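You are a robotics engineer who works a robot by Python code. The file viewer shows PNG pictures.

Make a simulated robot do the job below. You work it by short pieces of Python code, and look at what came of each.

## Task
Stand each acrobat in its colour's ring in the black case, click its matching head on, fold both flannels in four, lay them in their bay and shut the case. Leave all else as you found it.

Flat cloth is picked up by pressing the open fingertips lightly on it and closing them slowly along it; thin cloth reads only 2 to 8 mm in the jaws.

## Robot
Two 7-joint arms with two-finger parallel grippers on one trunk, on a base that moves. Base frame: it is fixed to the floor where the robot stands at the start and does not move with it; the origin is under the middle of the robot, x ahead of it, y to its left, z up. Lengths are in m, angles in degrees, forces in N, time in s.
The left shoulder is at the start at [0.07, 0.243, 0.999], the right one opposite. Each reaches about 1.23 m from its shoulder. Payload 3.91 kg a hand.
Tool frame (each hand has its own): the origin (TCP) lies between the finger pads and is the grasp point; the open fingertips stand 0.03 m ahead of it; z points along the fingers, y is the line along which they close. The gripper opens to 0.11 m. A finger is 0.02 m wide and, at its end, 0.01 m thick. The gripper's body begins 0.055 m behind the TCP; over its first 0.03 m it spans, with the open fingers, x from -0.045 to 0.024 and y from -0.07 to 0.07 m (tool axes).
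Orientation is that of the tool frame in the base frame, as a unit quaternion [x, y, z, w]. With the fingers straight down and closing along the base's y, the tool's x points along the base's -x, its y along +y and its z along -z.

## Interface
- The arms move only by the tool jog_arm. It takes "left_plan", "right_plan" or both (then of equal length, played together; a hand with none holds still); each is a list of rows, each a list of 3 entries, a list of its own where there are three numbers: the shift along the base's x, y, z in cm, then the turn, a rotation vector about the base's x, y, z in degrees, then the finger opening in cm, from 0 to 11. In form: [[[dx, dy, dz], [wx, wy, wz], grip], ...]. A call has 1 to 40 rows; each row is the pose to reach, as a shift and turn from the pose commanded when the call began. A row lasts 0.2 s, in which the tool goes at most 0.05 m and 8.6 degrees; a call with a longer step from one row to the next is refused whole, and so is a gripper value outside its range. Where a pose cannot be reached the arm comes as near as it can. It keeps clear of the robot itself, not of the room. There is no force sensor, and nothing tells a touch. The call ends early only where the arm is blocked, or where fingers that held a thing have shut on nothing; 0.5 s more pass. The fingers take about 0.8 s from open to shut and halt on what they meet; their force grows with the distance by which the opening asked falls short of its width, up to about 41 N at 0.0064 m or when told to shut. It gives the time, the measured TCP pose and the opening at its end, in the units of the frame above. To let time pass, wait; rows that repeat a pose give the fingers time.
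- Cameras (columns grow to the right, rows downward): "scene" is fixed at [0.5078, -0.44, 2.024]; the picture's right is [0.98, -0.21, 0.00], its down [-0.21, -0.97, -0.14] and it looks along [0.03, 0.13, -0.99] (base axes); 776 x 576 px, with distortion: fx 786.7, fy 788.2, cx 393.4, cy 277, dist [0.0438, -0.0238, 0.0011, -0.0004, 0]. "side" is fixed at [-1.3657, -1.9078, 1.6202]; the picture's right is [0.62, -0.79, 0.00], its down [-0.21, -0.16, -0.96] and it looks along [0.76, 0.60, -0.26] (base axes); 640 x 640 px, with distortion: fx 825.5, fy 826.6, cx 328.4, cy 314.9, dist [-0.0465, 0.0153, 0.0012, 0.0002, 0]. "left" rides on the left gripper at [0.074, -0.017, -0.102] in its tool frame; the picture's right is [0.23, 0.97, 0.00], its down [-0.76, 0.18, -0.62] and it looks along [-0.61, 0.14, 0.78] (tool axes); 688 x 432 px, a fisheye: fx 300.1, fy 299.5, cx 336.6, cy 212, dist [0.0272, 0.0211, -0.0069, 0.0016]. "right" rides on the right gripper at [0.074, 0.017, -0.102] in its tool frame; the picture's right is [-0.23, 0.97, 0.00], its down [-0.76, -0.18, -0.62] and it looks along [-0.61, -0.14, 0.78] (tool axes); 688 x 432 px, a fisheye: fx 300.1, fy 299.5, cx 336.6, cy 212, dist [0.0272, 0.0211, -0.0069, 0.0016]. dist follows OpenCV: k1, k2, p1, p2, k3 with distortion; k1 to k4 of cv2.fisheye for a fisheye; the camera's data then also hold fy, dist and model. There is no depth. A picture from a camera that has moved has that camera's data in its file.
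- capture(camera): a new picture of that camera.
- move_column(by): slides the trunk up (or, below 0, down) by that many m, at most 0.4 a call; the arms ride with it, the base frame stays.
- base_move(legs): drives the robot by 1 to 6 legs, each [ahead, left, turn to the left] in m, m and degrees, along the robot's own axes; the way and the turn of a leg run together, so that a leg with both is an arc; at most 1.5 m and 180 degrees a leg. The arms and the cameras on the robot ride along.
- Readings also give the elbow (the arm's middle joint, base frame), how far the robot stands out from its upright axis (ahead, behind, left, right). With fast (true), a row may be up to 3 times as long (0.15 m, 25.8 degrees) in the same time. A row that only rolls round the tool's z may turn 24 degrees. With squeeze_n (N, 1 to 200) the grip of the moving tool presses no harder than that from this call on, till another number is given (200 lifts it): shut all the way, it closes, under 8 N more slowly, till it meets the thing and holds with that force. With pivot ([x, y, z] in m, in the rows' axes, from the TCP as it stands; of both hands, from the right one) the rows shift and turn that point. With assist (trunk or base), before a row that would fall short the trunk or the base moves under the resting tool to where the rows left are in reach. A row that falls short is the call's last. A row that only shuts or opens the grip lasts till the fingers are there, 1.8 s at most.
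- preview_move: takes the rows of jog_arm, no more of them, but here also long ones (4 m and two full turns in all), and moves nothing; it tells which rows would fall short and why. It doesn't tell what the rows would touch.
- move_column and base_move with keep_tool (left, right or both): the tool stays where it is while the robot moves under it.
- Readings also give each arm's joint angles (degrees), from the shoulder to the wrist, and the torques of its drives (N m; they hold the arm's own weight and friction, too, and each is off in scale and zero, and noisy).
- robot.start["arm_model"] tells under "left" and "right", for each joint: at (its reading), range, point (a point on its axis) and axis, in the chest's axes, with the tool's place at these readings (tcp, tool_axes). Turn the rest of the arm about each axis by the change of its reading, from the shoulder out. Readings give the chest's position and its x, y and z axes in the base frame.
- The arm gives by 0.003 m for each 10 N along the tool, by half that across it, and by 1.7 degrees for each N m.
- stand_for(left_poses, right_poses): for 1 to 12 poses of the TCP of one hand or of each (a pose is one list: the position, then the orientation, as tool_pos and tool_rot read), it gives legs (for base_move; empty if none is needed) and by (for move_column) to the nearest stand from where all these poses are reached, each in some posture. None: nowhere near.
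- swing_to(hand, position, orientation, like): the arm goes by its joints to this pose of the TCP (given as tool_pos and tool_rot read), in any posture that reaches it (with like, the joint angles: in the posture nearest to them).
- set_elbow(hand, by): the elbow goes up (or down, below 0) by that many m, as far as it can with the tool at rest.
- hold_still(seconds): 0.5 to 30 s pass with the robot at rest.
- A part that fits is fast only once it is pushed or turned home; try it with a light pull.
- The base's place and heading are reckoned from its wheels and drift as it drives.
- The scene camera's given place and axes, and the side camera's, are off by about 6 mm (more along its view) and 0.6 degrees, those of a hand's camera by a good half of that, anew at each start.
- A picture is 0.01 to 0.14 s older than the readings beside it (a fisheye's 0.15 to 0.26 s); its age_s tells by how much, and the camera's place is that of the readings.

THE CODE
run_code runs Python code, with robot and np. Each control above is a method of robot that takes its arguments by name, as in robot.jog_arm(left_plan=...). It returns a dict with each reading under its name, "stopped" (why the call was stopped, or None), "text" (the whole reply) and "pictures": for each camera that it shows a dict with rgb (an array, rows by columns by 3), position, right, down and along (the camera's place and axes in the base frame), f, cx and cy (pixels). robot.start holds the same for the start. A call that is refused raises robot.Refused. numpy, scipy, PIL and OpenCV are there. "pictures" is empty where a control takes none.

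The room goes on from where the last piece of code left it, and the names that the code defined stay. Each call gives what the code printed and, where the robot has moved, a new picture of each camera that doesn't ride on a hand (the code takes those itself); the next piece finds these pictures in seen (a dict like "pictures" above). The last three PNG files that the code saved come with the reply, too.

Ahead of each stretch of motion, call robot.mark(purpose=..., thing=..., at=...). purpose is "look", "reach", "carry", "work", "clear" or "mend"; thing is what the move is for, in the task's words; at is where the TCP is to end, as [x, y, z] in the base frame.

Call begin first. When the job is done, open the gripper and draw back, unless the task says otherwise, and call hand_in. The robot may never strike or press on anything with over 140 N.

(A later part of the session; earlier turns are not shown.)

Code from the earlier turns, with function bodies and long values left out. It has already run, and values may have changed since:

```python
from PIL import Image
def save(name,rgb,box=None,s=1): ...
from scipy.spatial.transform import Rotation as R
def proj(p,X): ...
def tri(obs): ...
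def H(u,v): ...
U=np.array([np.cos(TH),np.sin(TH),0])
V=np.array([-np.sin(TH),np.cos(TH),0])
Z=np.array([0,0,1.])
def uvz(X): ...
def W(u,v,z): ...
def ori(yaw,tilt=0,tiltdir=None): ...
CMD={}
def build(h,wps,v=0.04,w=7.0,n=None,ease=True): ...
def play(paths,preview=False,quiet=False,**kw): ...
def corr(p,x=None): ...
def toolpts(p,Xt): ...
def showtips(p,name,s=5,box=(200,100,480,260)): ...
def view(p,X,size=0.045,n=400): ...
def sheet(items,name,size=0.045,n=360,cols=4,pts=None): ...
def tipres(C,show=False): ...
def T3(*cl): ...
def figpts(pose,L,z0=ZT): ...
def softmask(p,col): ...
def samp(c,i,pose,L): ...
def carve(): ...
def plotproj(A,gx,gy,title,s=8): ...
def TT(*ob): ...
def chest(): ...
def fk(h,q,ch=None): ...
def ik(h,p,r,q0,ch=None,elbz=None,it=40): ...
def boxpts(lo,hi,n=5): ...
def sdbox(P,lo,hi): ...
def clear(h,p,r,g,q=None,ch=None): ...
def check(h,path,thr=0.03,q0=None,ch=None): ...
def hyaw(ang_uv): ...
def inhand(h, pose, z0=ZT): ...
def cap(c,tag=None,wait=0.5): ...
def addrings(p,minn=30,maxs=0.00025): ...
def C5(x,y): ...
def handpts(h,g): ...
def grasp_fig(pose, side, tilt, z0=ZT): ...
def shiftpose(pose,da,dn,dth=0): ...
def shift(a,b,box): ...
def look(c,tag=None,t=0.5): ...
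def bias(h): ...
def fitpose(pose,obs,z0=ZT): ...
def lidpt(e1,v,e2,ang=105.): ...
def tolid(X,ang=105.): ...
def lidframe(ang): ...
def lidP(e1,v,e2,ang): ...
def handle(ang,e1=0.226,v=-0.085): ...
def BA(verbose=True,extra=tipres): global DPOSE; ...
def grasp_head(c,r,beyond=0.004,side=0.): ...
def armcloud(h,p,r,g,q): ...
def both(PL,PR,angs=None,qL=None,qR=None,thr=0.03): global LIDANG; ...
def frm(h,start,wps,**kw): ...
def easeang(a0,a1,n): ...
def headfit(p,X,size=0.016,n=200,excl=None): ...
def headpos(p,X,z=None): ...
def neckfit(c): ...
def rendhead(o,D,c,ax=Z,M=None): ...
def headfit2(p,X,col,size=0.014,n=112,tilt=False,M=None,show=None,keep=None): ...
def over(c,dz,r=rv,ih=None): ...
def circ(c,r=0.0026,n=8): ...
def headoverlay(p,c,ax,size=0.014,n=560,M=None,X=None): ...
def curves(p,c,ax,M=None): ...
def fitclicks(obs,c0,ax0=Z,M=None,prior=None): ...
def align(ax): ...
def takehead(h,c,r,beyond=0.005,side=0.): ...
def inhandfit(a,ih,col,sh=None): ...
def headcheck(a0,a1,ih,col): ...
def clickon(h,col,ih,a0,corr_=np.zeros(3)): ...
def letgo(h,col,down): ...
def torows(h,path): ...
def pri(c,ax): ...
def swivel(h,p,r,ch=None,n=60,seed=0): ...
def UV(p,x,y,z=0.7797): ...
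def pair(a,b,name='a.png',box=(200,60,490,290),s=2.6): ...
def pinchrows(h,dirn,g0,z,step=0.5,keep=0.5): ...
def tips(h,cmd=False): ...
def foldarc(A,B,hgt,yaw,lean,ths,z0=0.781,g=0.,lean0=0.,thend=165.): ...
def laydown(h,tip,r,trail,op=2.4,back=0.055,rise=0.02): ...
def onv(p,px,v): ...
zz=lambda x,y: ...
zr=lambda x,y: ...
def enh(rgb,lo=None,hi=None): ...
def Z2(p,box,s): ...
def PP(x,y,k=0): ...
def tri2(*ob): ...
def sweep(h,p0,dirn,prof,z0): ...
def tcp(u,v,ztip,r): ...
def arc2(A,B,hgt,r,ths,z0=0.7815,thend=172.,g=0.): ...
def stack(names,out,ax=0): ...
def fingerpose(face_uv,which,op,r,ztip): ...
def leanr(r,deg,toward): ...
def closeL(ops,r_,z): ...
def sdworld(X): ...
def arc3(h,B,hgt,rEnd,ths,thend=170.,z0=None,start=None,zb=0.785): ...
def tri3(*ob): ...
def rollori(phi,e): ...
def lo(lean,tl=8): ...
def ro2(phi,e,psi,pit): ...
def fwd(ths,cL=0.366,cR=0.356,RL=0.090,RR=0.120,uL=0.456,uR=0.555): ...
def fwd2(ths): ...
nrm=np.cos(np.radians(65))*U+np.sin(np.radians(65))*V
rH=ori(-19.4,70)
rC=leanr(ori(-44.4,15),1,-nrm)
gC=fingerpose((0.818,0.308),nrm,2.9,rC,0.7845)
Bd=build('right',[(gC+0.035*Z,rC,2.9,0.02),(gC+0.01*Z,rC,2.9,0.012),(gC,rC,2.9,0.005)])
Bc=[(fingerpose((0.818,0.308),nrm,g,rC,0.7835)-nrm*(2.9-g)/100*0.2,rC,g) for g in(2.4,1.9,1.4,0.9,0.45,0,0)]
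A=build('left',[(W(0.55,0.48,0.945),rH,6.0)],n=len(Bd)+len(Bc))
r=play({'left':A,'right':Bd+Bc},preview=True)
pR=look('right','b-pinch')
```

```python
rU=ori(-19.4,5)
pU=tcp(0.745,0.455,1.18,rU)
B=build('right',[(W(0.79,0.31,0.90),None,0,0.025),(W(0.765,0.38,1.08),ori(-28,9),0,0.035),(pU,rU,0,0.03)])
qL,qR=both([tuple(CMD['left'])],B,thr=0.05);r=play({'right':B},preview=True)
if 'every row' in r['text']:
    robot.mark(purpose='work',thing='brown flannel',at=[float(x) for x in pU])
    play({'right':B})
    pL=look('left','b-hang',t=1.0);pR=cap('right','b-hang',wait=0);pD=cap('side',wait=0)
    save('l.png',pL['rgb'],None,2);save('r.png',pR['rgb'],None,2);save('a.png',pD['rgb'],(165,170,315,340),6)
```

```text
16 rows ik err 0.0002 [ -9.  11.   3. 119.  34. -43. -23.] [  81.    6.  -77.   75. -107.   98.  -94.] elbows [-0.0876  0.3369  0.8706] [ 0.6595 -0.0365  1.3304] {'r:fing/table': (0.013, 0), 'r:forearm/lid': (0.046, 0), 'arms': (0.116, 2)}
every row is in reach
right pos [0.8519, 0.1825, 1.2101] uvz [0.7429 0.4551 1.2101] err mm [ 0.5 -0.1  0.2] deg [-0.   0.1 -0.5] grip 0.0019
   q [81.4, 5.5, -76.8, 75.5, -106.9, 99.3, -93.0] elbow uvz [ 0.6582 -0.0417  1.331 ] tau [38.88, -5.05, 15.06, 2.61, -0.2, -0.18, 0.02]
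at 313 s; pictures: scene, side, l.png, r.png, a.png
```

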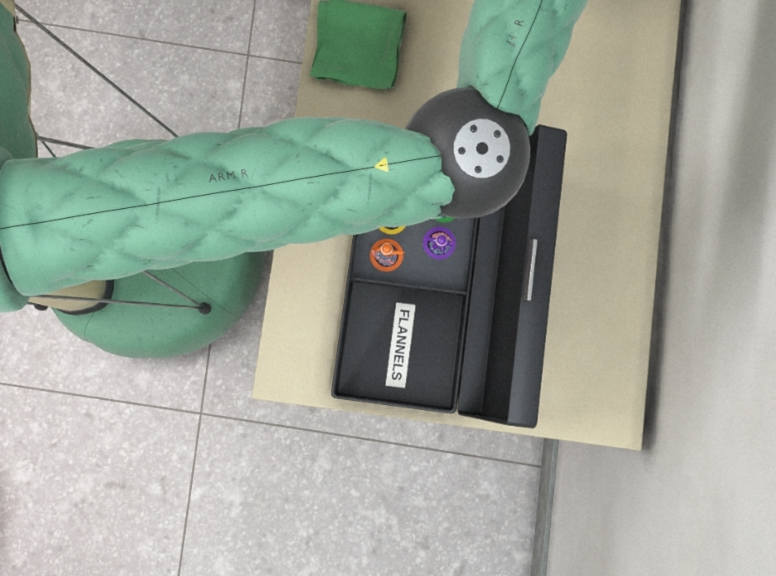

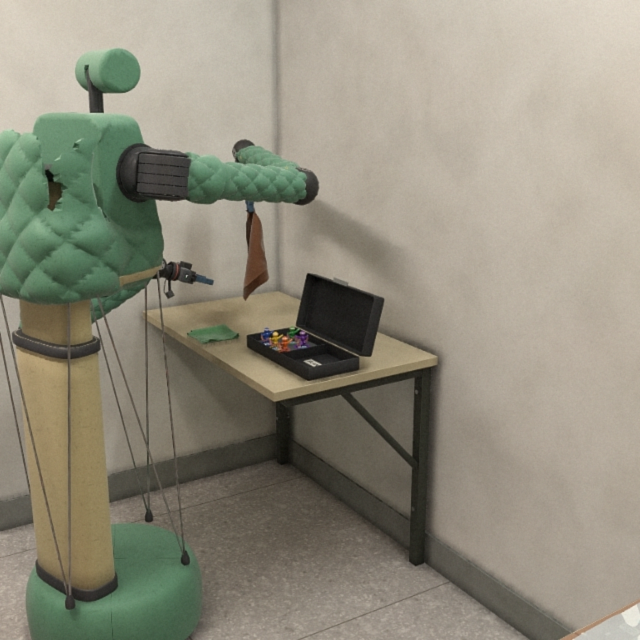

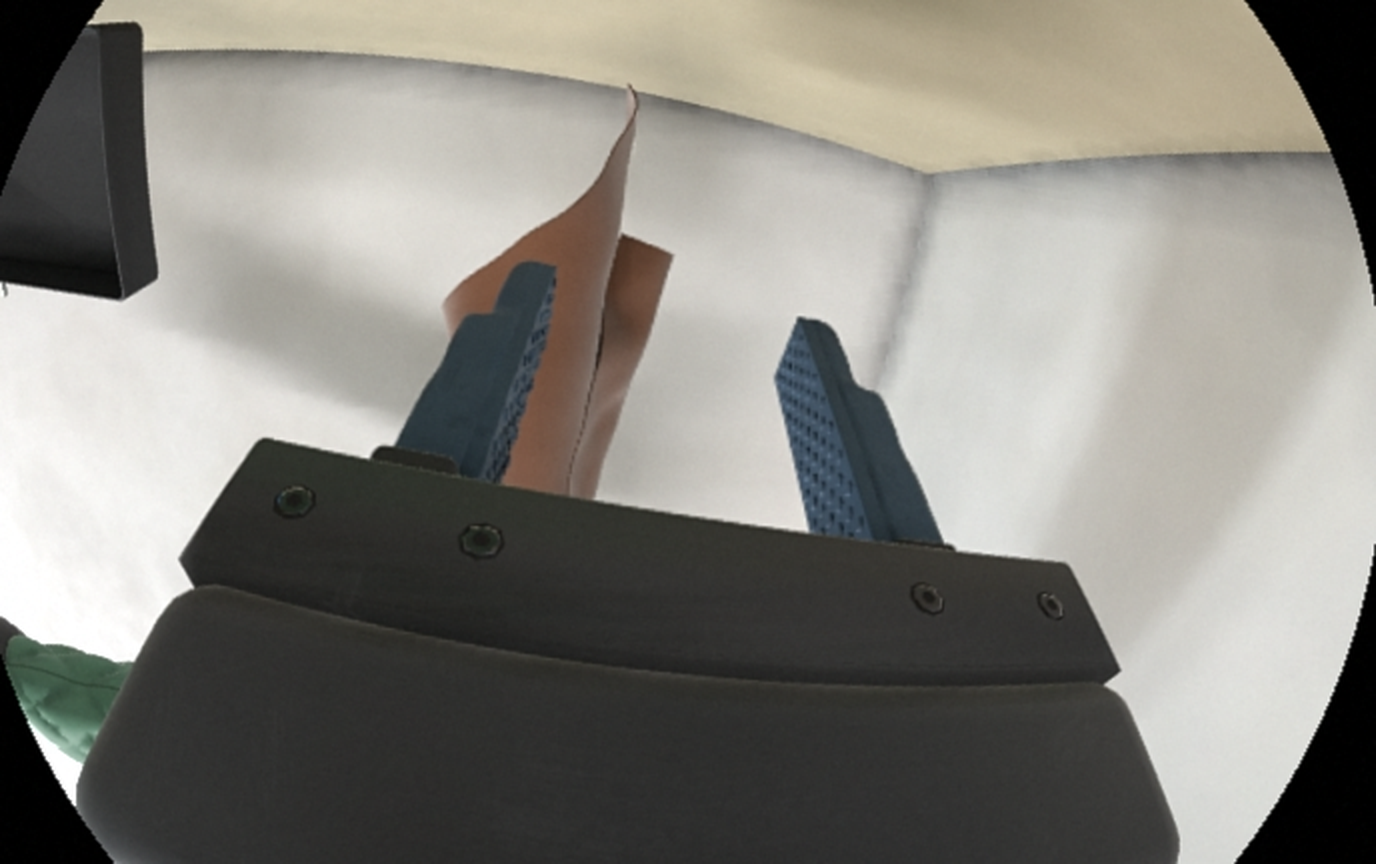

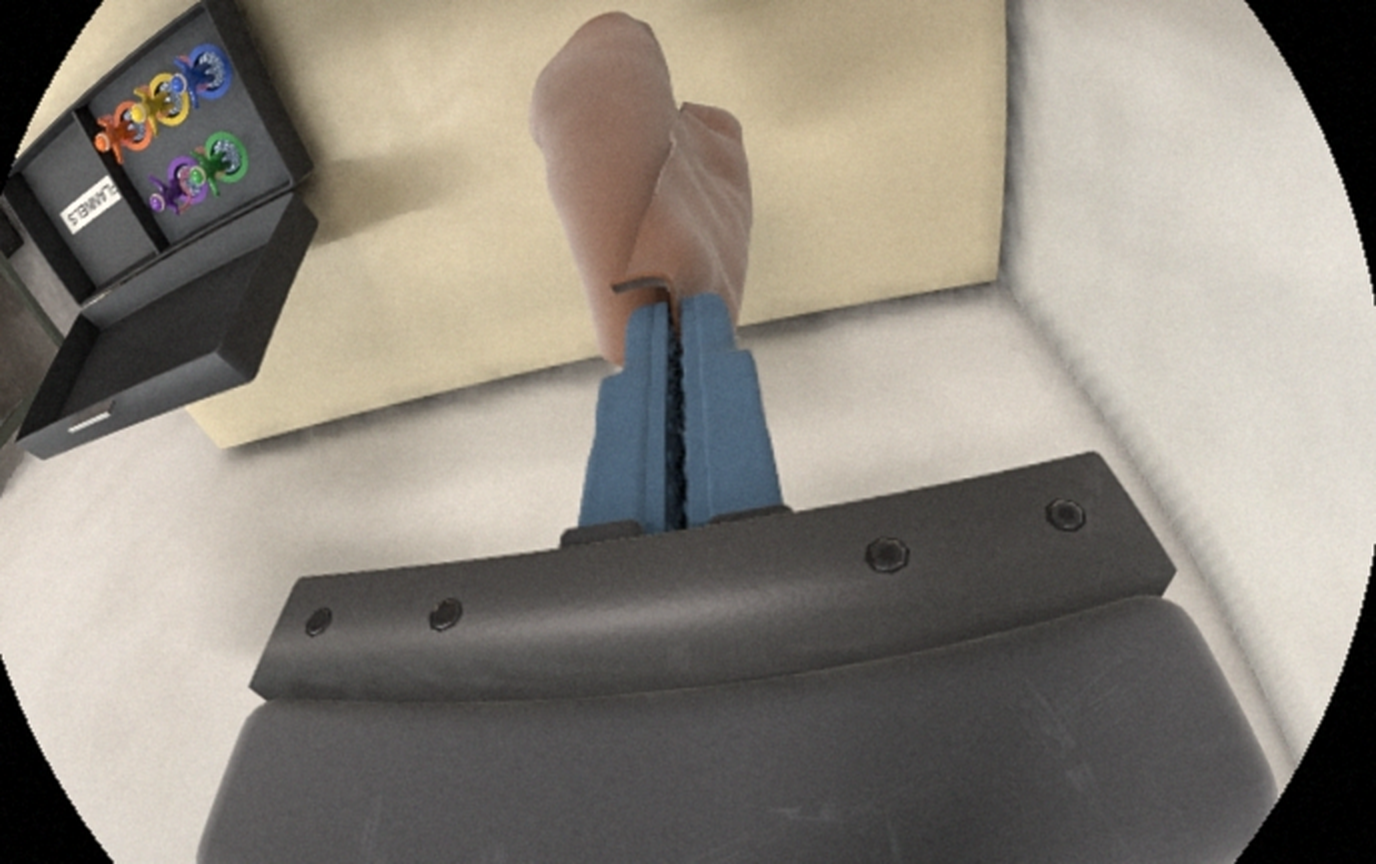

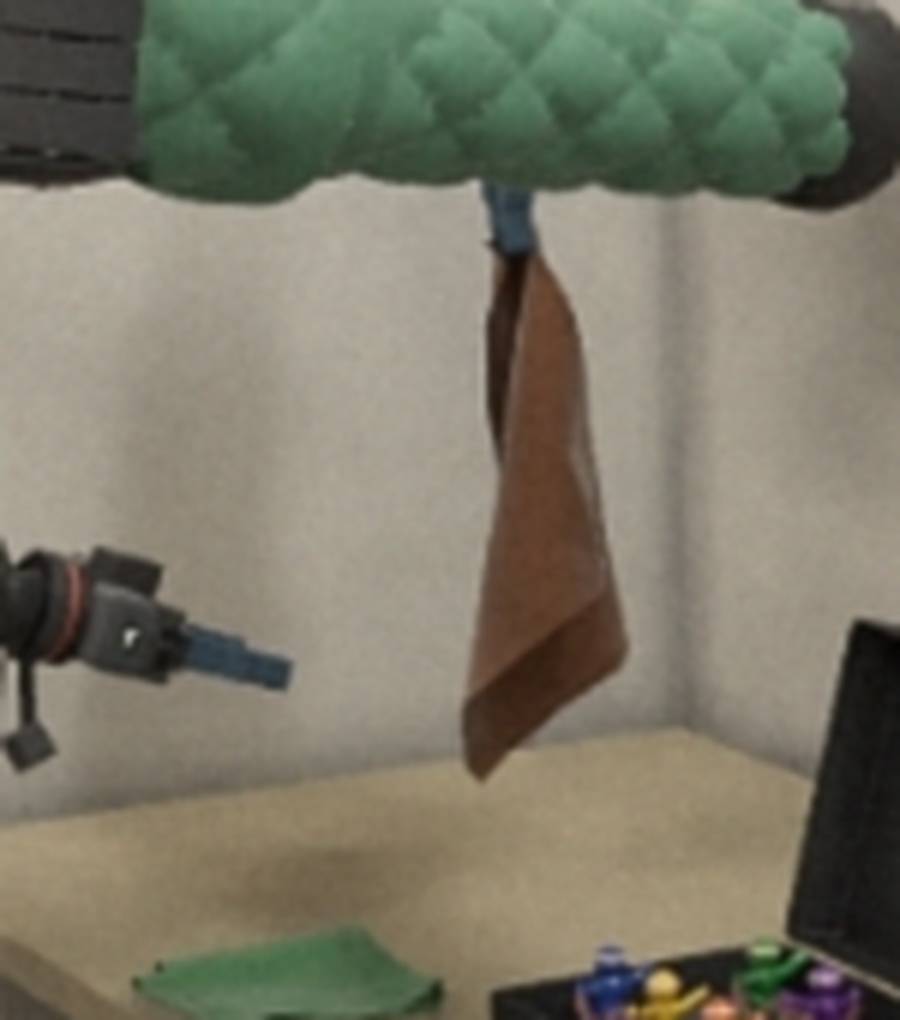

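```python
im=Image.fromarray(pL['rgb']).crop((200,30,360,260)).resize((960,1380),Image.LANCZOS).rotate(180);im.save('a.png')
save('b.png',pR['rgb'],(255,0,395,195),6)
for xy in [(683,103),(740,120),(671,143)]:
    print(xy,tri3((pL,673,256),(pR,*xy)),tri3((pL,622,235),(pR,*xy)))
def SDp(x,y): return np.array([(x+0.5)/6+165-0.5,(y+0.5)/6+170-0.5])
print('tip',tri2((pL,H(630,85)),(pD,SDp(482,780))))
print('bulge',tri2((pL,H(443,302)),(pD,SDp(626,655))),tri2((pL,H(443,302)),(pD,SDp(608,590))))
```

```text
(683, 103) (array([0.7475, 0.4775, 0.9235]), np.float64(13.0)) (array([0.7502, 0.4633, 0.9176]), np.float64(0.3))
(740, 120) (array([0.7678, 0.4946, 0.9236]), np.float64(1.2)) (array([0.7686, 0.4796, 0.9189]), np.float64(14.5))
(671, 143) (array([0.77  , 0.4718, 0.9253]), np.float64(19.1)) (array([0.7744, 0.4564, 0.9183]), np.float64(5.7))
tip (array([0.6965, 0.453 , 0.8539]), np.float64(3.5))
bulge (array([0.753 , 0.3694, 0.9587]), np.float64(11.1)) (array([0.7497, 0.3757, 0.9781]), np.float64(7.5))
at 313 s; pictures: a.png, b.png
```

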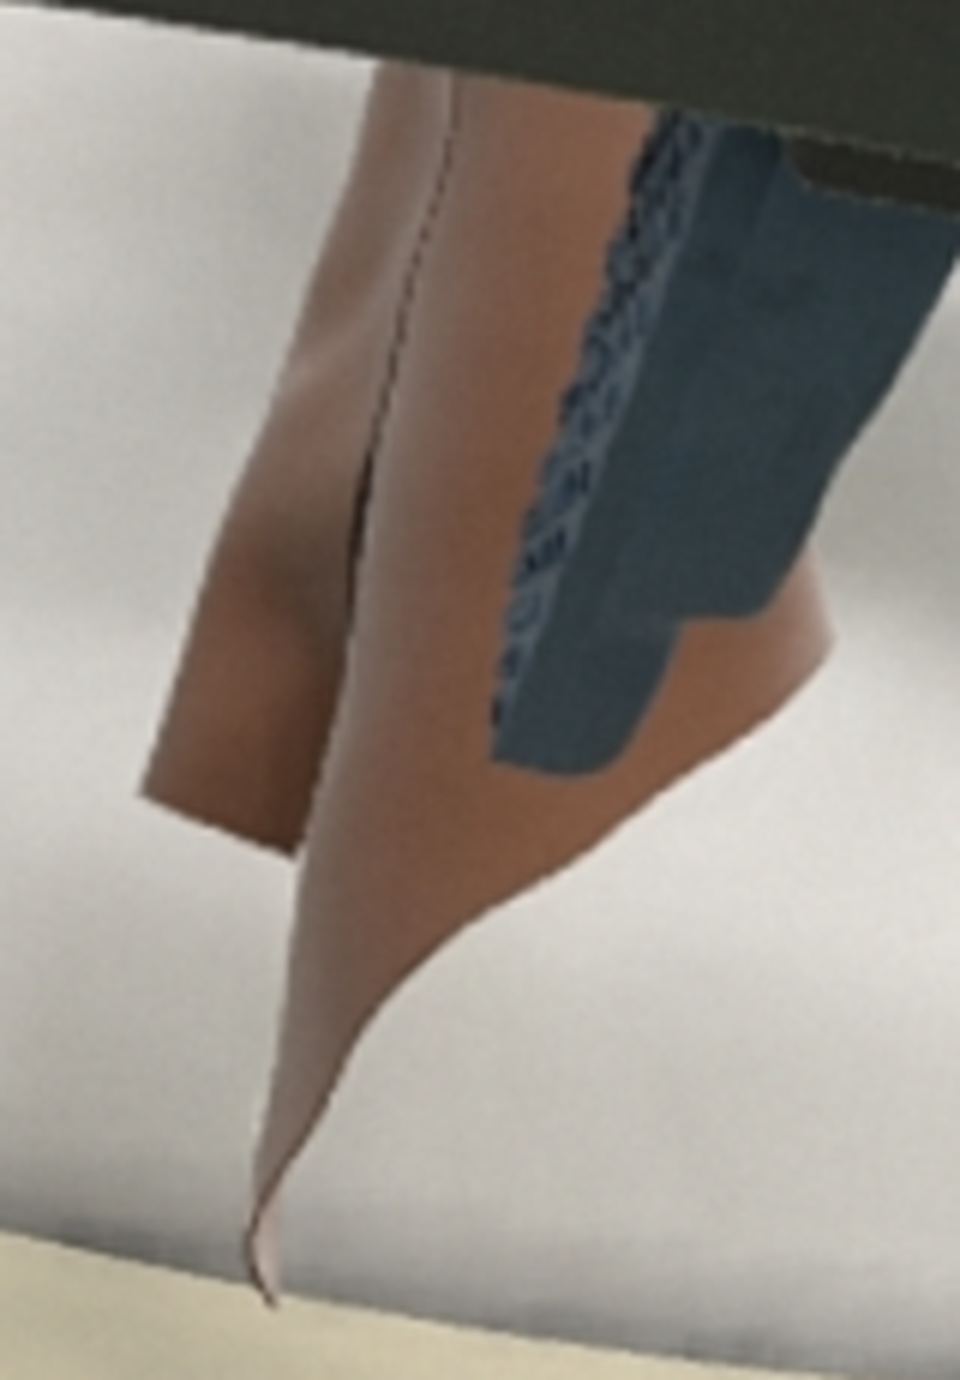

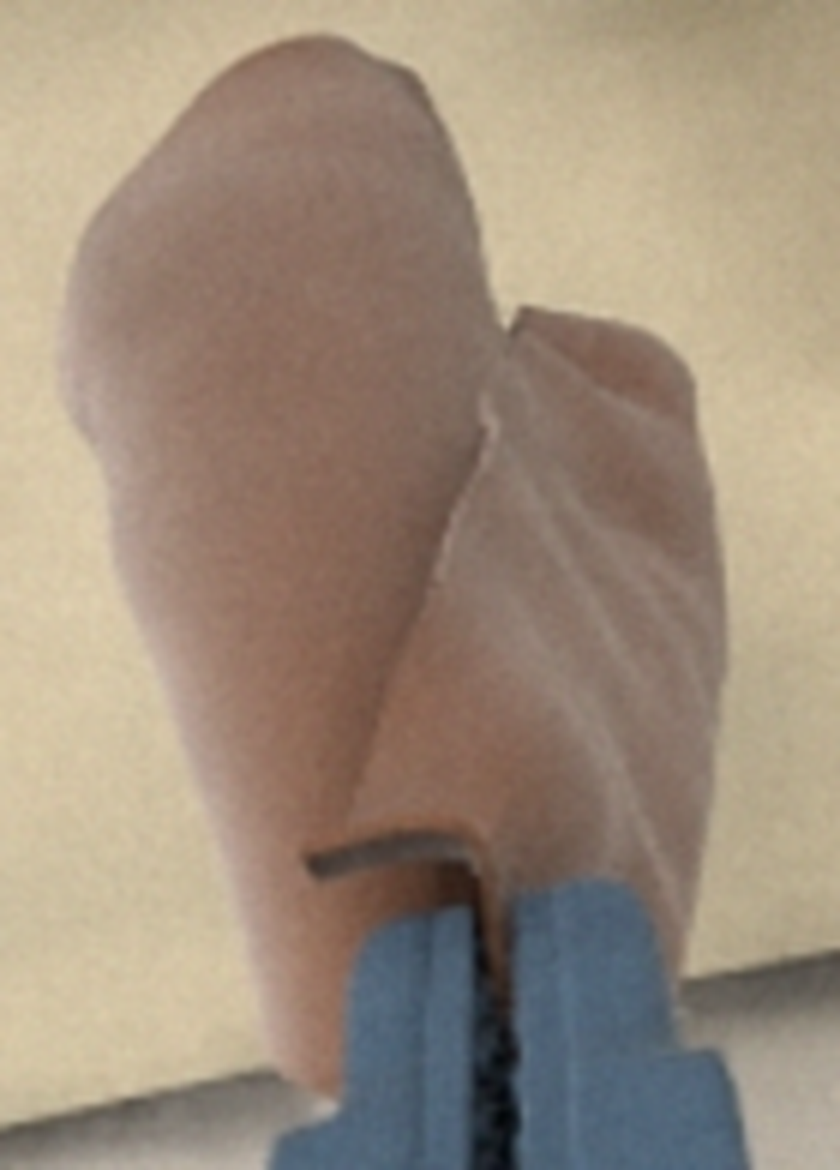

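```python
HANG=[(pL,pR,pD,CMD['right'][1])]
tipU=W(0.745,0.455,1.18)
def yawrows(y0,y1,n,t0=5,t1=0):
    out=[]
    for s in (easeang(0,1,n)):
        r=ori(y0+(y1-y0)*s,t0+(t1-t0)*s);out.append((tipU-r.apply([0,0,0.03]),r,0.))
    return out
B=yawrows(-19.4,-109.4,9);B_=yawrows(-109.4,-199.4,9,0,0)
both([tuple(CMD['left'])],B+B_,thr=0.05);r=play({'right':B+B_},preview=True)
if 'every row' in r['text']:
    robot.mark(purpose='work',thing='brown flannel',at=[float(x) for x in B_[-1][0]])
    play({'right':B})
    pL=look('left','b-hang2',t=1.0);pR=cap('right','b-hang2',wait=0);pD=cap('side',wait=0);HANG.append((pL,pR,pD,CMD['right'][1]))
    Image.fromarray(pL['rgb']).crop((200,20,440,280)).resize((960,1040),Image.LANCZOS).rotate(180).save('l.png');save('r.png',pR['rgb'],(240,0,440,220),5);save('a.png',pD['rgb'],(165,170,315,340),6)
```

```text
18 rows ik err 0.0001 [ -9.  11.   3. 119.  34. -43. -23.] [  71.    1.  -59.   72. -120.  110.   80.] elbows [-0.0877  0.3368  0.8709] [ 0.6282 -0.0056  1.2424] {'arms': (0.278, 3)}
every row is in reach
right pos [0.8533, 0.1819, 1.2107] uvz [0.7444 0.455  1.2107] err mm [-0.5  0.2  0.7] deg [-0.2  0.5 -0.4] grip 0.0019
   q [78.7, 4.3, -71.9, 72.9, -106.3, 102.8, -5.3] elbow uvz [ 0.6521 -0.0333  1.309 ] tau [38.94, -5.71, 14.15, 4.26, -0.06, -0.1, 0.01]
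at 321 s; pictures: scene, side, l.png, r.png, a.png
```

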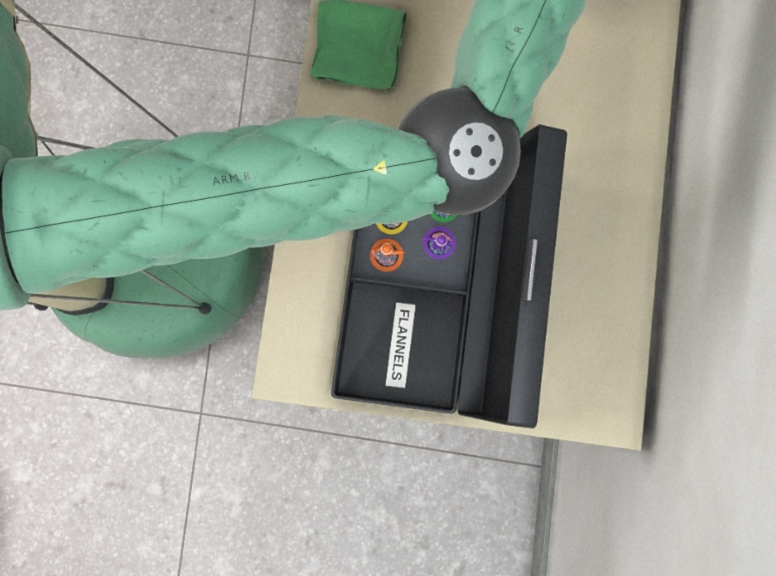

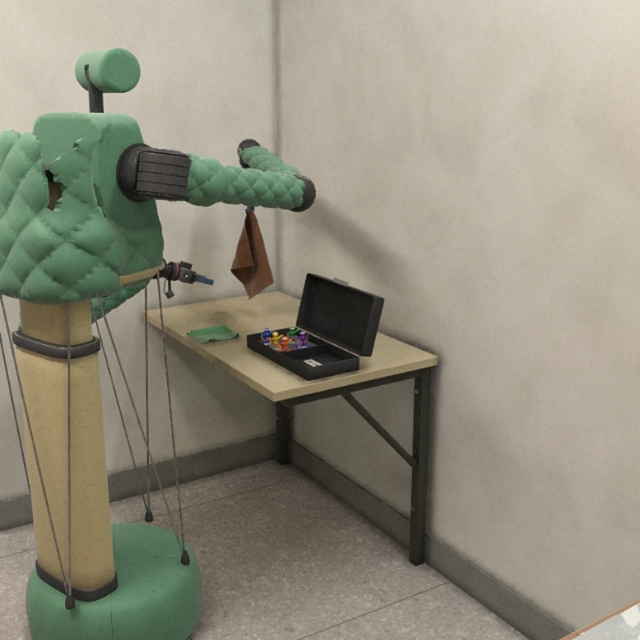

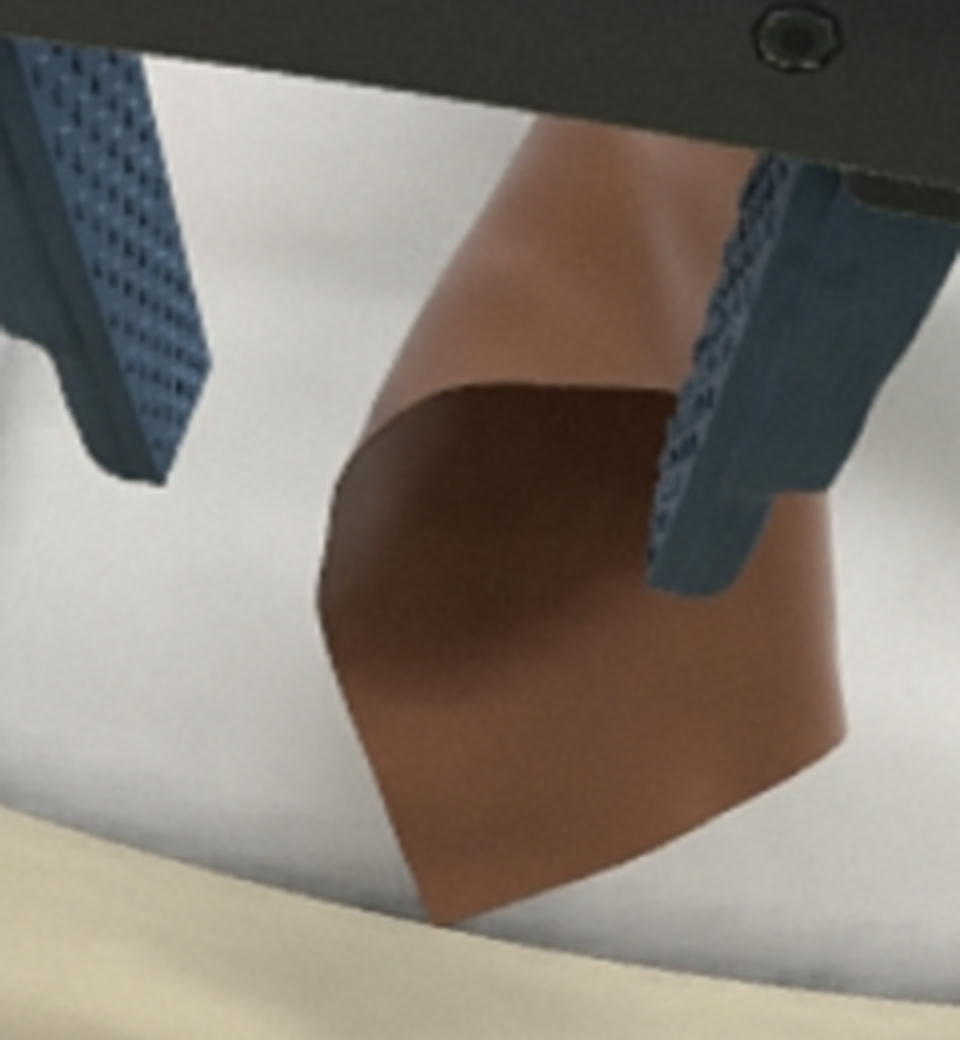

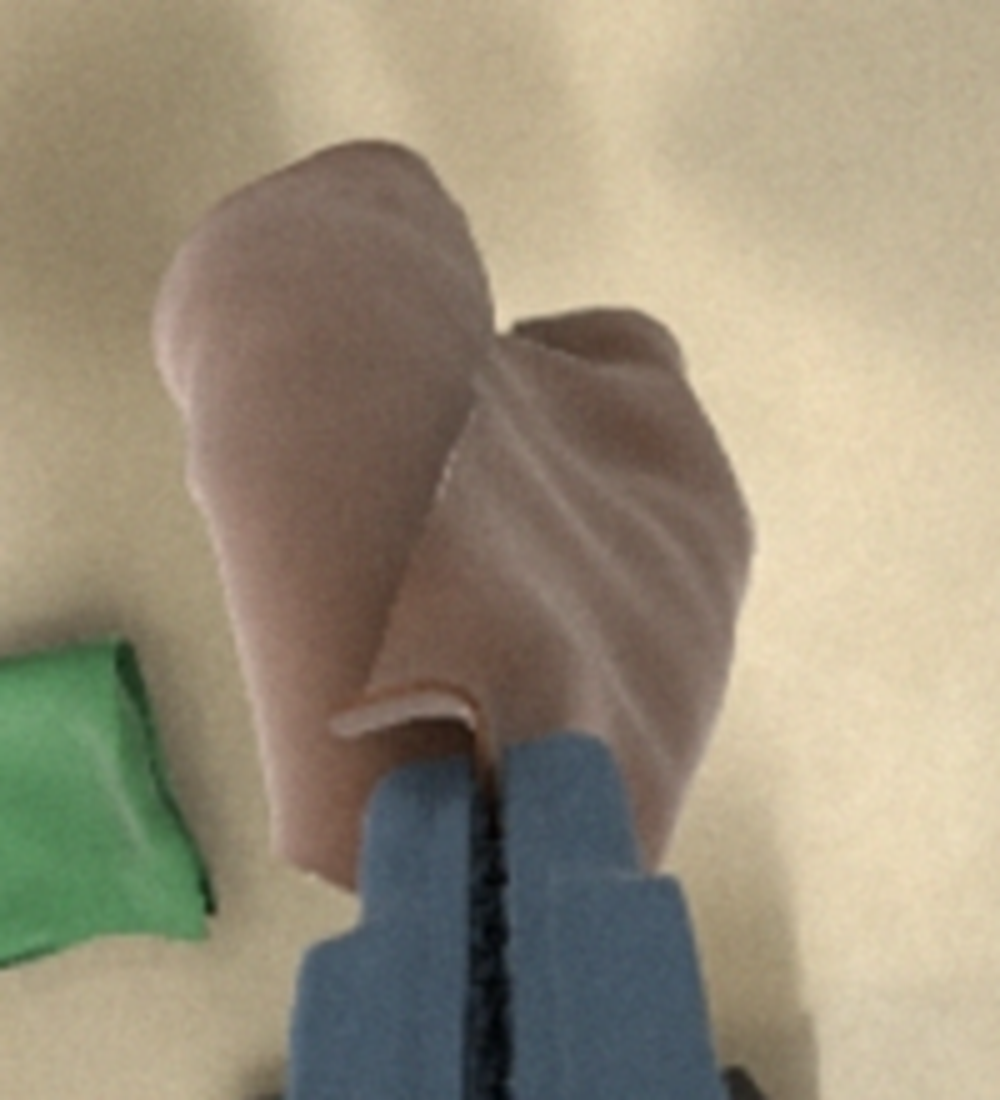

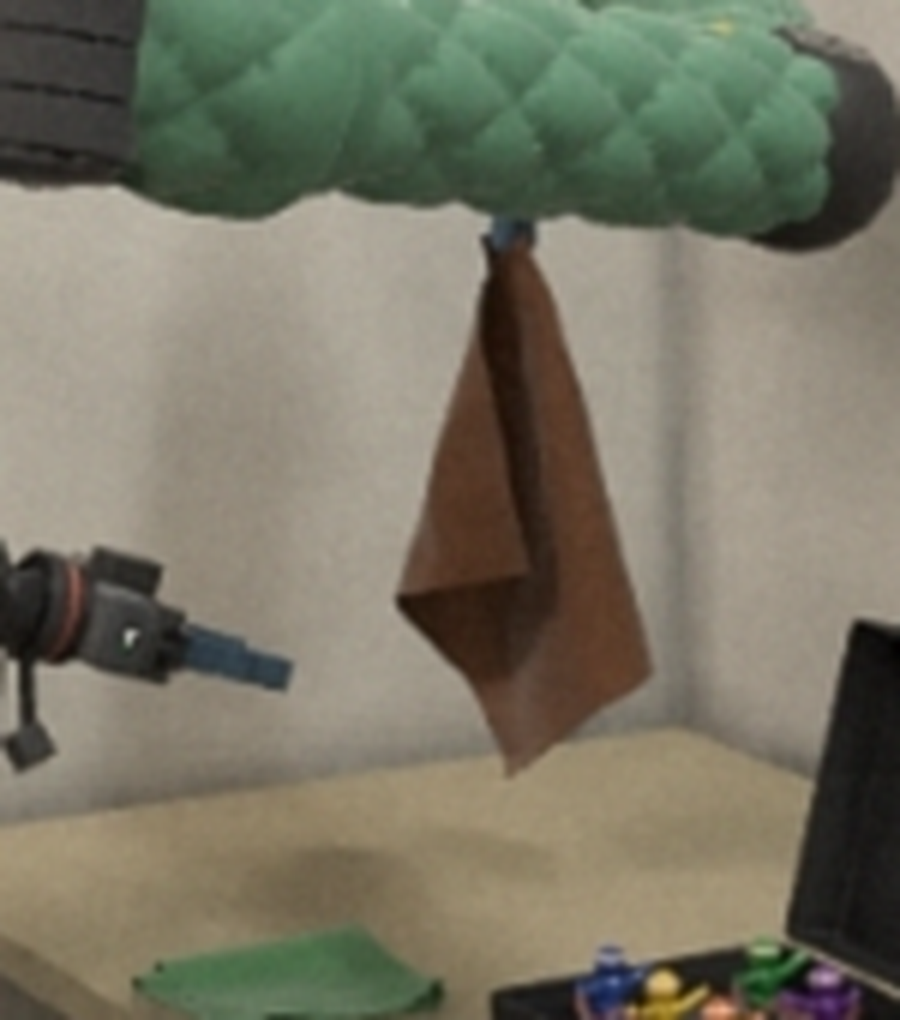

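```python
play({'right':B_})
pL=look('left','b-hang3',t=1.5);pR=cap('right','b-hang3',wait=0);pD=cap('side',wait=0);HANG.append((pL,pR,pD,CMD['right'][1]))
Image.fromarray(pL['rgb']).crop((200,20,440,280)).resize((960,1040),Image.LANCZOS).rotate(180).save('l.png');save('r.png',pR['rgb'],(240,0,440,220),5);save('a.png',pD['rgb'],(165,170,315,340),6)
```

```text
right pos [0.8536, 0.1823, 1.2105] uvz [0.7446 0.4555 1.2105] err mm [-0.2  0.6  0.5] deg [ 0.   0.2 -0.3] grip 0.0019
   q [79.2, 4.6, -72.6, 73.1, -105.6, 102.0, 84.8] elbow uvz [ 0.6531 -0.0361  1.312 ] tau [39.89, -4.04, 15.21, 4.52, -0.12, -0.01, 0.11]
at 327 s; pictures: scene, side, l.png, r.png, a.png
```

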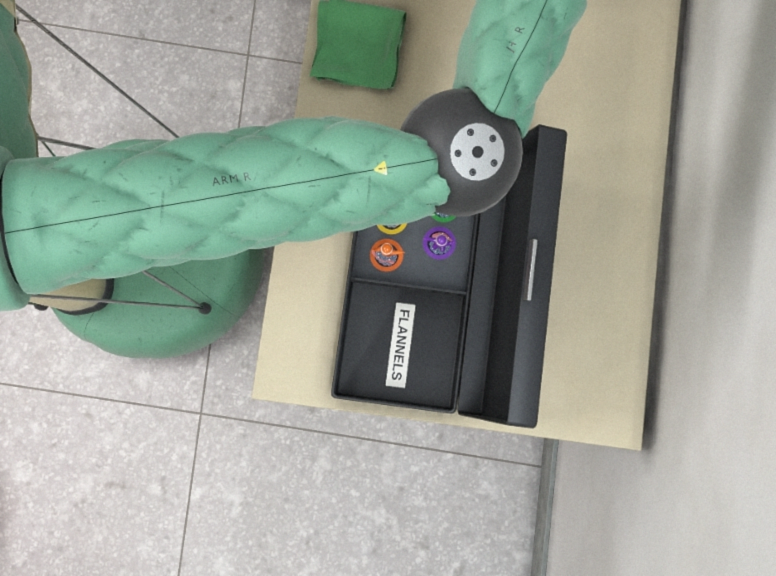

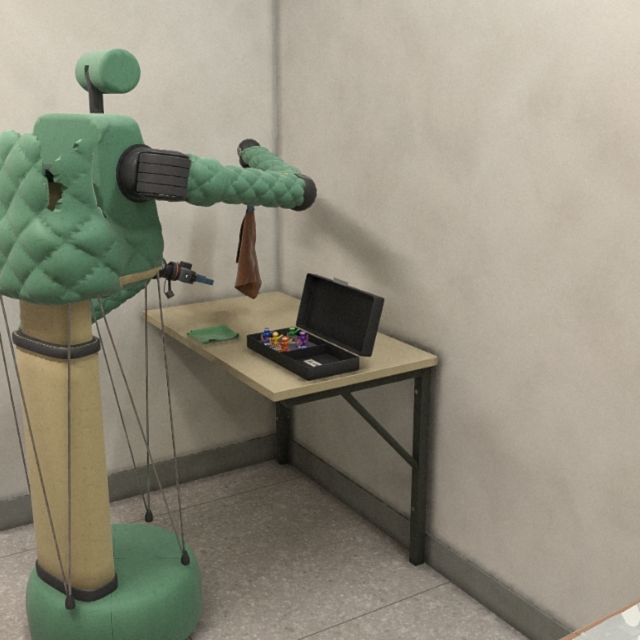

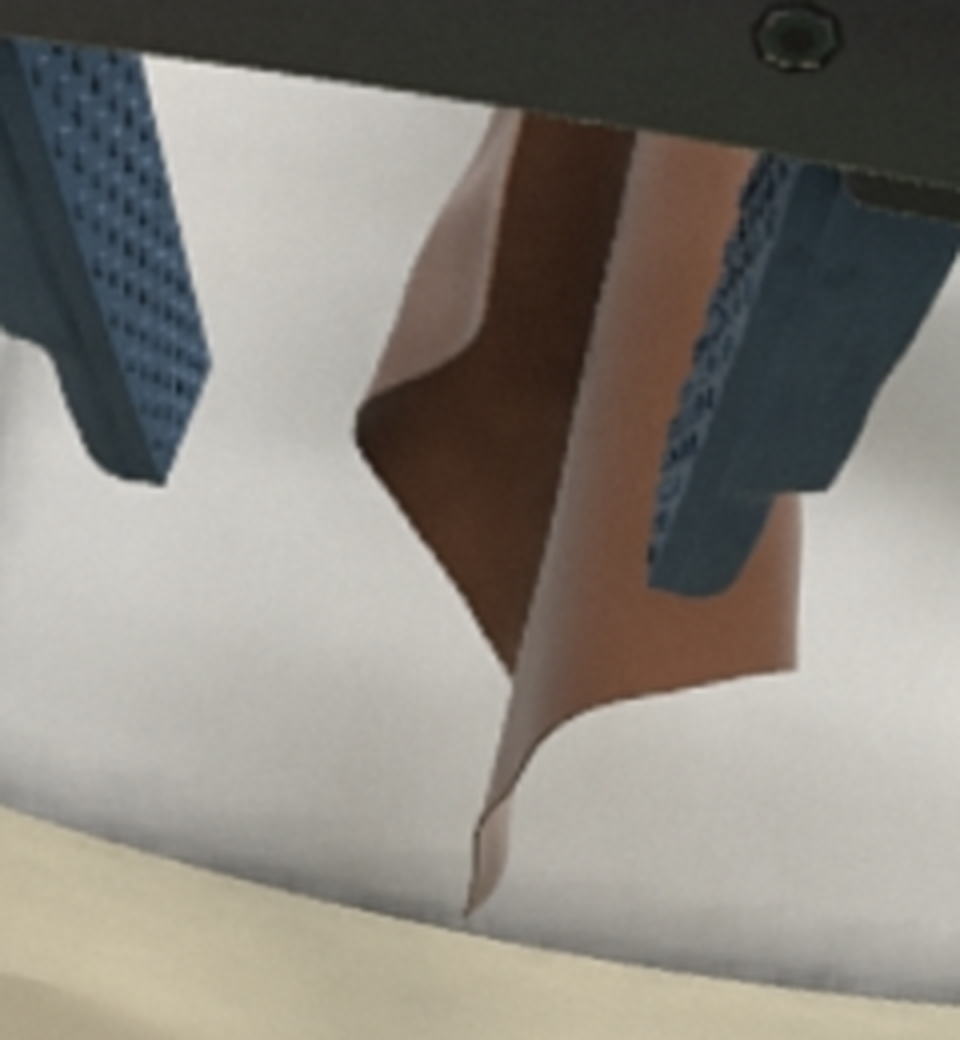

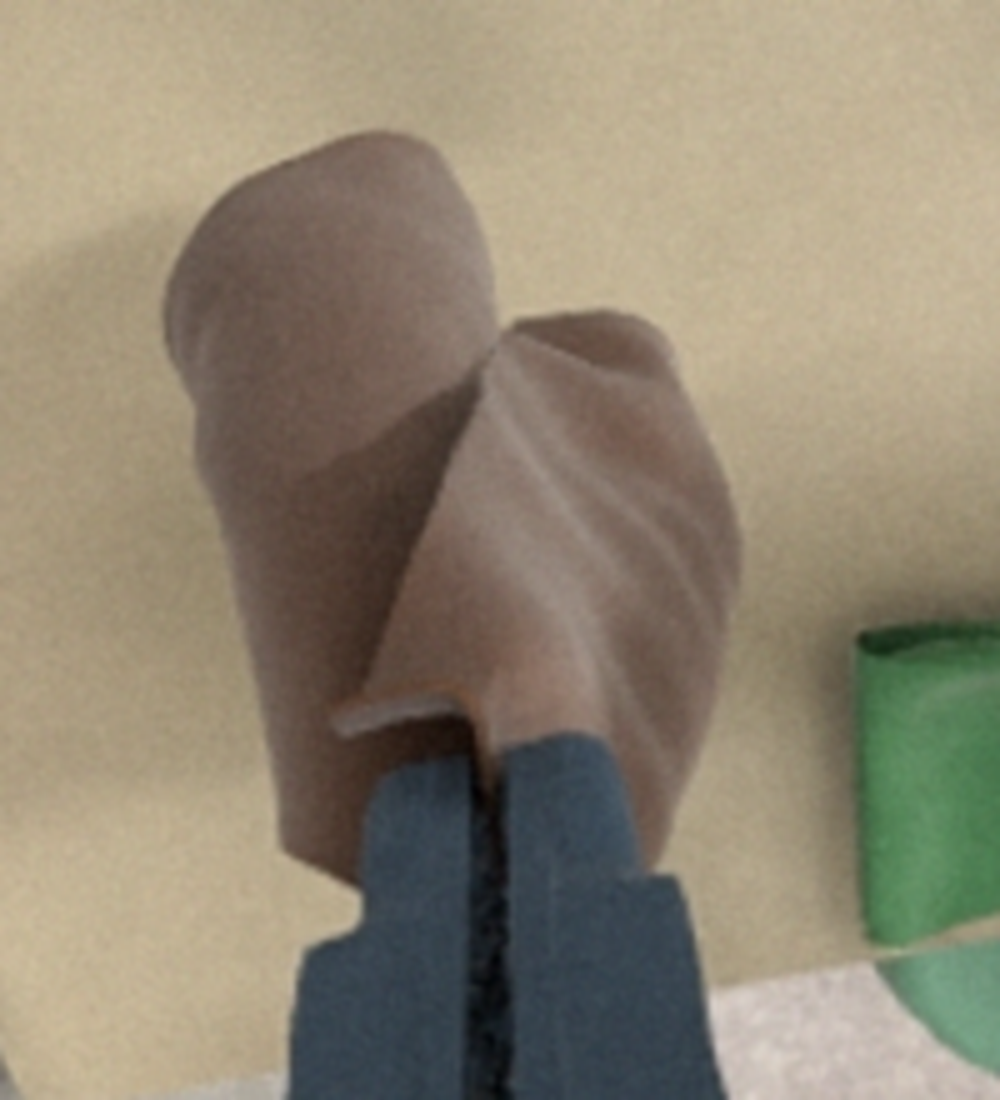

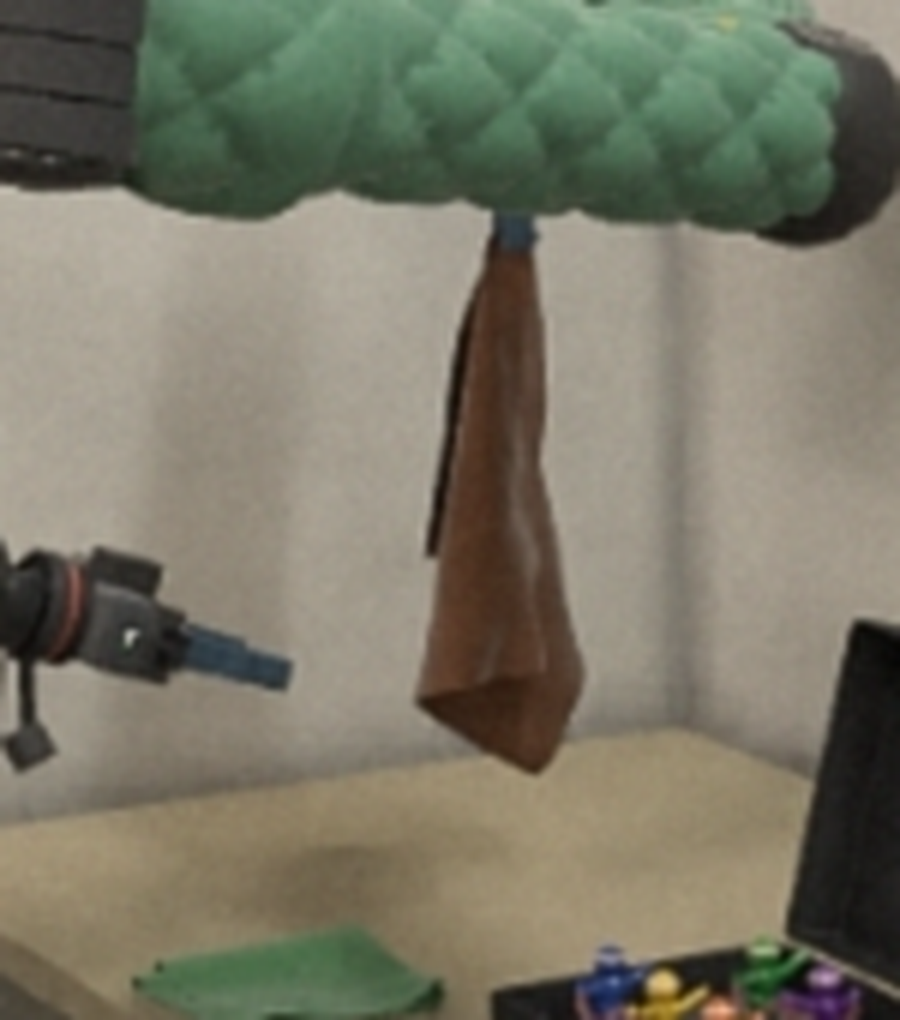

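```python
LR=lambda x,y:np.array([200+(960-x)/4-0.5,20+(1040-y)/4-0.5]);RR_=lambda x,y:np.array([240+x/5-0.5,y/5-0.5])
for lxy in[(484,320),(478,340),(486,300)]:
    print(lxy,tri2((pL,LR(*lxy)),(pR,RR_(282,848))),tri2((pL,LR(*lxy)),(pR,RR_(282,848)),(pD,SDp(430,555))))
print('fold',tri2((pL,LR(356,430)),(pR,RR_(165,310))))
print('tip',tri2((pL,LR(465,915)),(pD,SDp(538,772))))
print('side check',proj(corr(pD),tipU),SDp(513,250))
# the wing's lower edge as seen a quarter turn earlier, turned along with the hand
pL2=HANG[1][0];q=dict(corr(pL2));Rz=R.from_rotvec(Z*np.radians(-90))
q['position']=tipU+Rz.apply(q['position']-tipU)
for k in('right','down','along'): q[k]=Rz.apply(q[k])
for l3,cands in [((440,368),[(600,390),(640,392),(675,394)]),((400,387),[(480,385),(520,385),(560,387)]),((358,415),[(380,425),(420,397),(350,465)])]:
    for c in cands:
        X,e=tri([(corr(pL),LR(*l3)),(q,LR(*c))]);print(l3,c,np.round(uvz(X),3),np.round(np.abs(e).max(),1))
```

```text
(484, 320) (array([0.6536, 0.5058, 0.9879]), np.float64(27.0)) (array([0.6744, 0.5012, 0.9975]), np.float64(23.0))
(478, 340) (array([0.651 , 0.5065, 0.983 ]), np.float64(28.1)) (array([0.6743, 0.5017, 0.9954]), np.float64(23.7))
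(486, 300) (array([0.656 , 0.5055, 0.9926]), np.float64(25.5)) (array([0.6744, 0.501 , 0.9996]), np.float64(22.3))
fold (array([0.7773, 0.5215, 0.9715]), np.float64(0.4))
tip (array([0.7404, 0.4615, 0.851 ]), np.float64(3.4))
side check [254.0589 212.8976] [250.0833 211.25  ]
(440, 368) (600, 390) [0.744 0.497 0.984] 3.8
(440, 368) (640, 392) [0.735 0.496 0.983] 2.1
(440, 368) (675, 394) [0.728 0.496 0.983] 0.6
(400, 387) (480, 385) [0.771 0.51  0.979] 6.6
(400, 387) (520, 385) [0.763 0.509 0.979] 4.8
(400, 387) (560, 387) [0.754 0.508 0.979] 3.1
(358, 415) (380, 425) [0.789 0.522 0.968] 11.4
(358, 415) (420, 397) [0.782 0.522 0.971] 6.6
(358, 415) (350, 465) [0.792 0.523 0.963] 17.0
at 327 s; pictures: none, as the robot has not moved
```

```python
off=proj(corr(pD),tipU)-SDp(513,250)
def turned(p,deg):
    q=dict(corr(p));Rz=R.from_rotvec(Z*np.radians(deg));q['position']=tipU+Rz.apply(q['position']-tipU)
    for k in('right','down','along'): q[k]=Rz.apply(q[k])
    return q
ob=[(corr(pL),LR(484,322)),(corr(pD),SDp(430,555)+off),(turned(HANG[1][2],-90),SDp(528,575)+off),(turned(HANG[0][2],-180),SDp(608,590)+off)]
for sel in([0,1],[0,2],[0,1,2],[0,1,2,3]):
    X,e=tri([ob[i] for i in sel]);print(sel,np.round(uvz(X),4),np.round(np.abs(e).max(),1))
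X,e=tri([(corr(pL),LR(465,915)),(turned(HANG[1][0],-90),LR(440,925))]);print('C1',np.round(uvz(X),4),np.round(np.abs(e).max(),1))
X,e=tri([(corr(pL),LR(520,115)),(corr(pD),SDp(448,430)+off)]);print('edge up',np.round(uvz(X),4),np.round(np.abs(e).max(),1))
```

```text
[0, 1] [0.6972 0.4849 0.989 ] 0.2
[0, 2] [0.6853 0.4824 0.9878] 2.2
[0, 1, 2] [0.6931 0.4808 0.9887] 4.3
[0, 1, 2, 3] [0.6959 0.4822 0.9828] 6.6
C1 [0.7565 0.4608 0.8439] 0.2
edge up [0.7188 0.4908 1.06  ] 5.3
at 327 s; pictures: none, as the robot has not moved
```

```python
C4=W(0.693,0.484,0.988)
rW=ori(-19.4+17,78)
e1=rW.apply([0,0,1]);e2=-rW.apply([1,0,0]);print(uvz(e1),uvz(e2))
gW=C4+0.022*e1+0.013*e2-0.03*e1
A=build('left',[(gW-0.058*e1,rW,2.8)],v=0.025)
both(A,[tuple(CMD['right'])],thr=0.05);r=play({'left':A},preview=True)
if 'every row' in r['text']:
    robot.mark(purpose='reach',thing='brown flannel',at=[float(x) for x in gW])
    play({'left':A})
    pL3=pL;pL=look('left','b-c4');pD=cap('side',wait=0)
    Image.fromarray(pL['rgb']).crop((220,20,460,280)).resize((960,1040),Image.LANCZOS).rotate(180).save('l.png');save('a.png',pD['rgb'],(165,170,315,340),6)
```

```text
[ 0.9354  0.286  -0.2079] [0.1988 0.0608 0.9781]
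6 rows ik err 0.0002 [ -0.  -9.   5. 118.   8. -40. -17.] [  79.    5.  -73.   72. -106.  101.   84.] elbows [0.0478 0.1902 0.867 ] [ 0.655  -0.0293  1.3105] {'arms': (0.174, 5)}
every row is in reach
left pos [0.7526, 0.228, 1.0142] uvz [0.6341 0.465  1.0142] err mm [-0.  -0.9 -0.2] deg [-0.3  0.6 -0.3] grip 0.028
   q [-0.6, -7.7, 4.5, 118.6, 8.4, -40.7, -15.1] elbow uvz [0.0378 0.1967 0.867 ] tau [15.17, -7.42, -1.21, 17.87, 0.2, 0.96, 0.14]
at 333 s; pictures: scene, side, l.png, a.png
```

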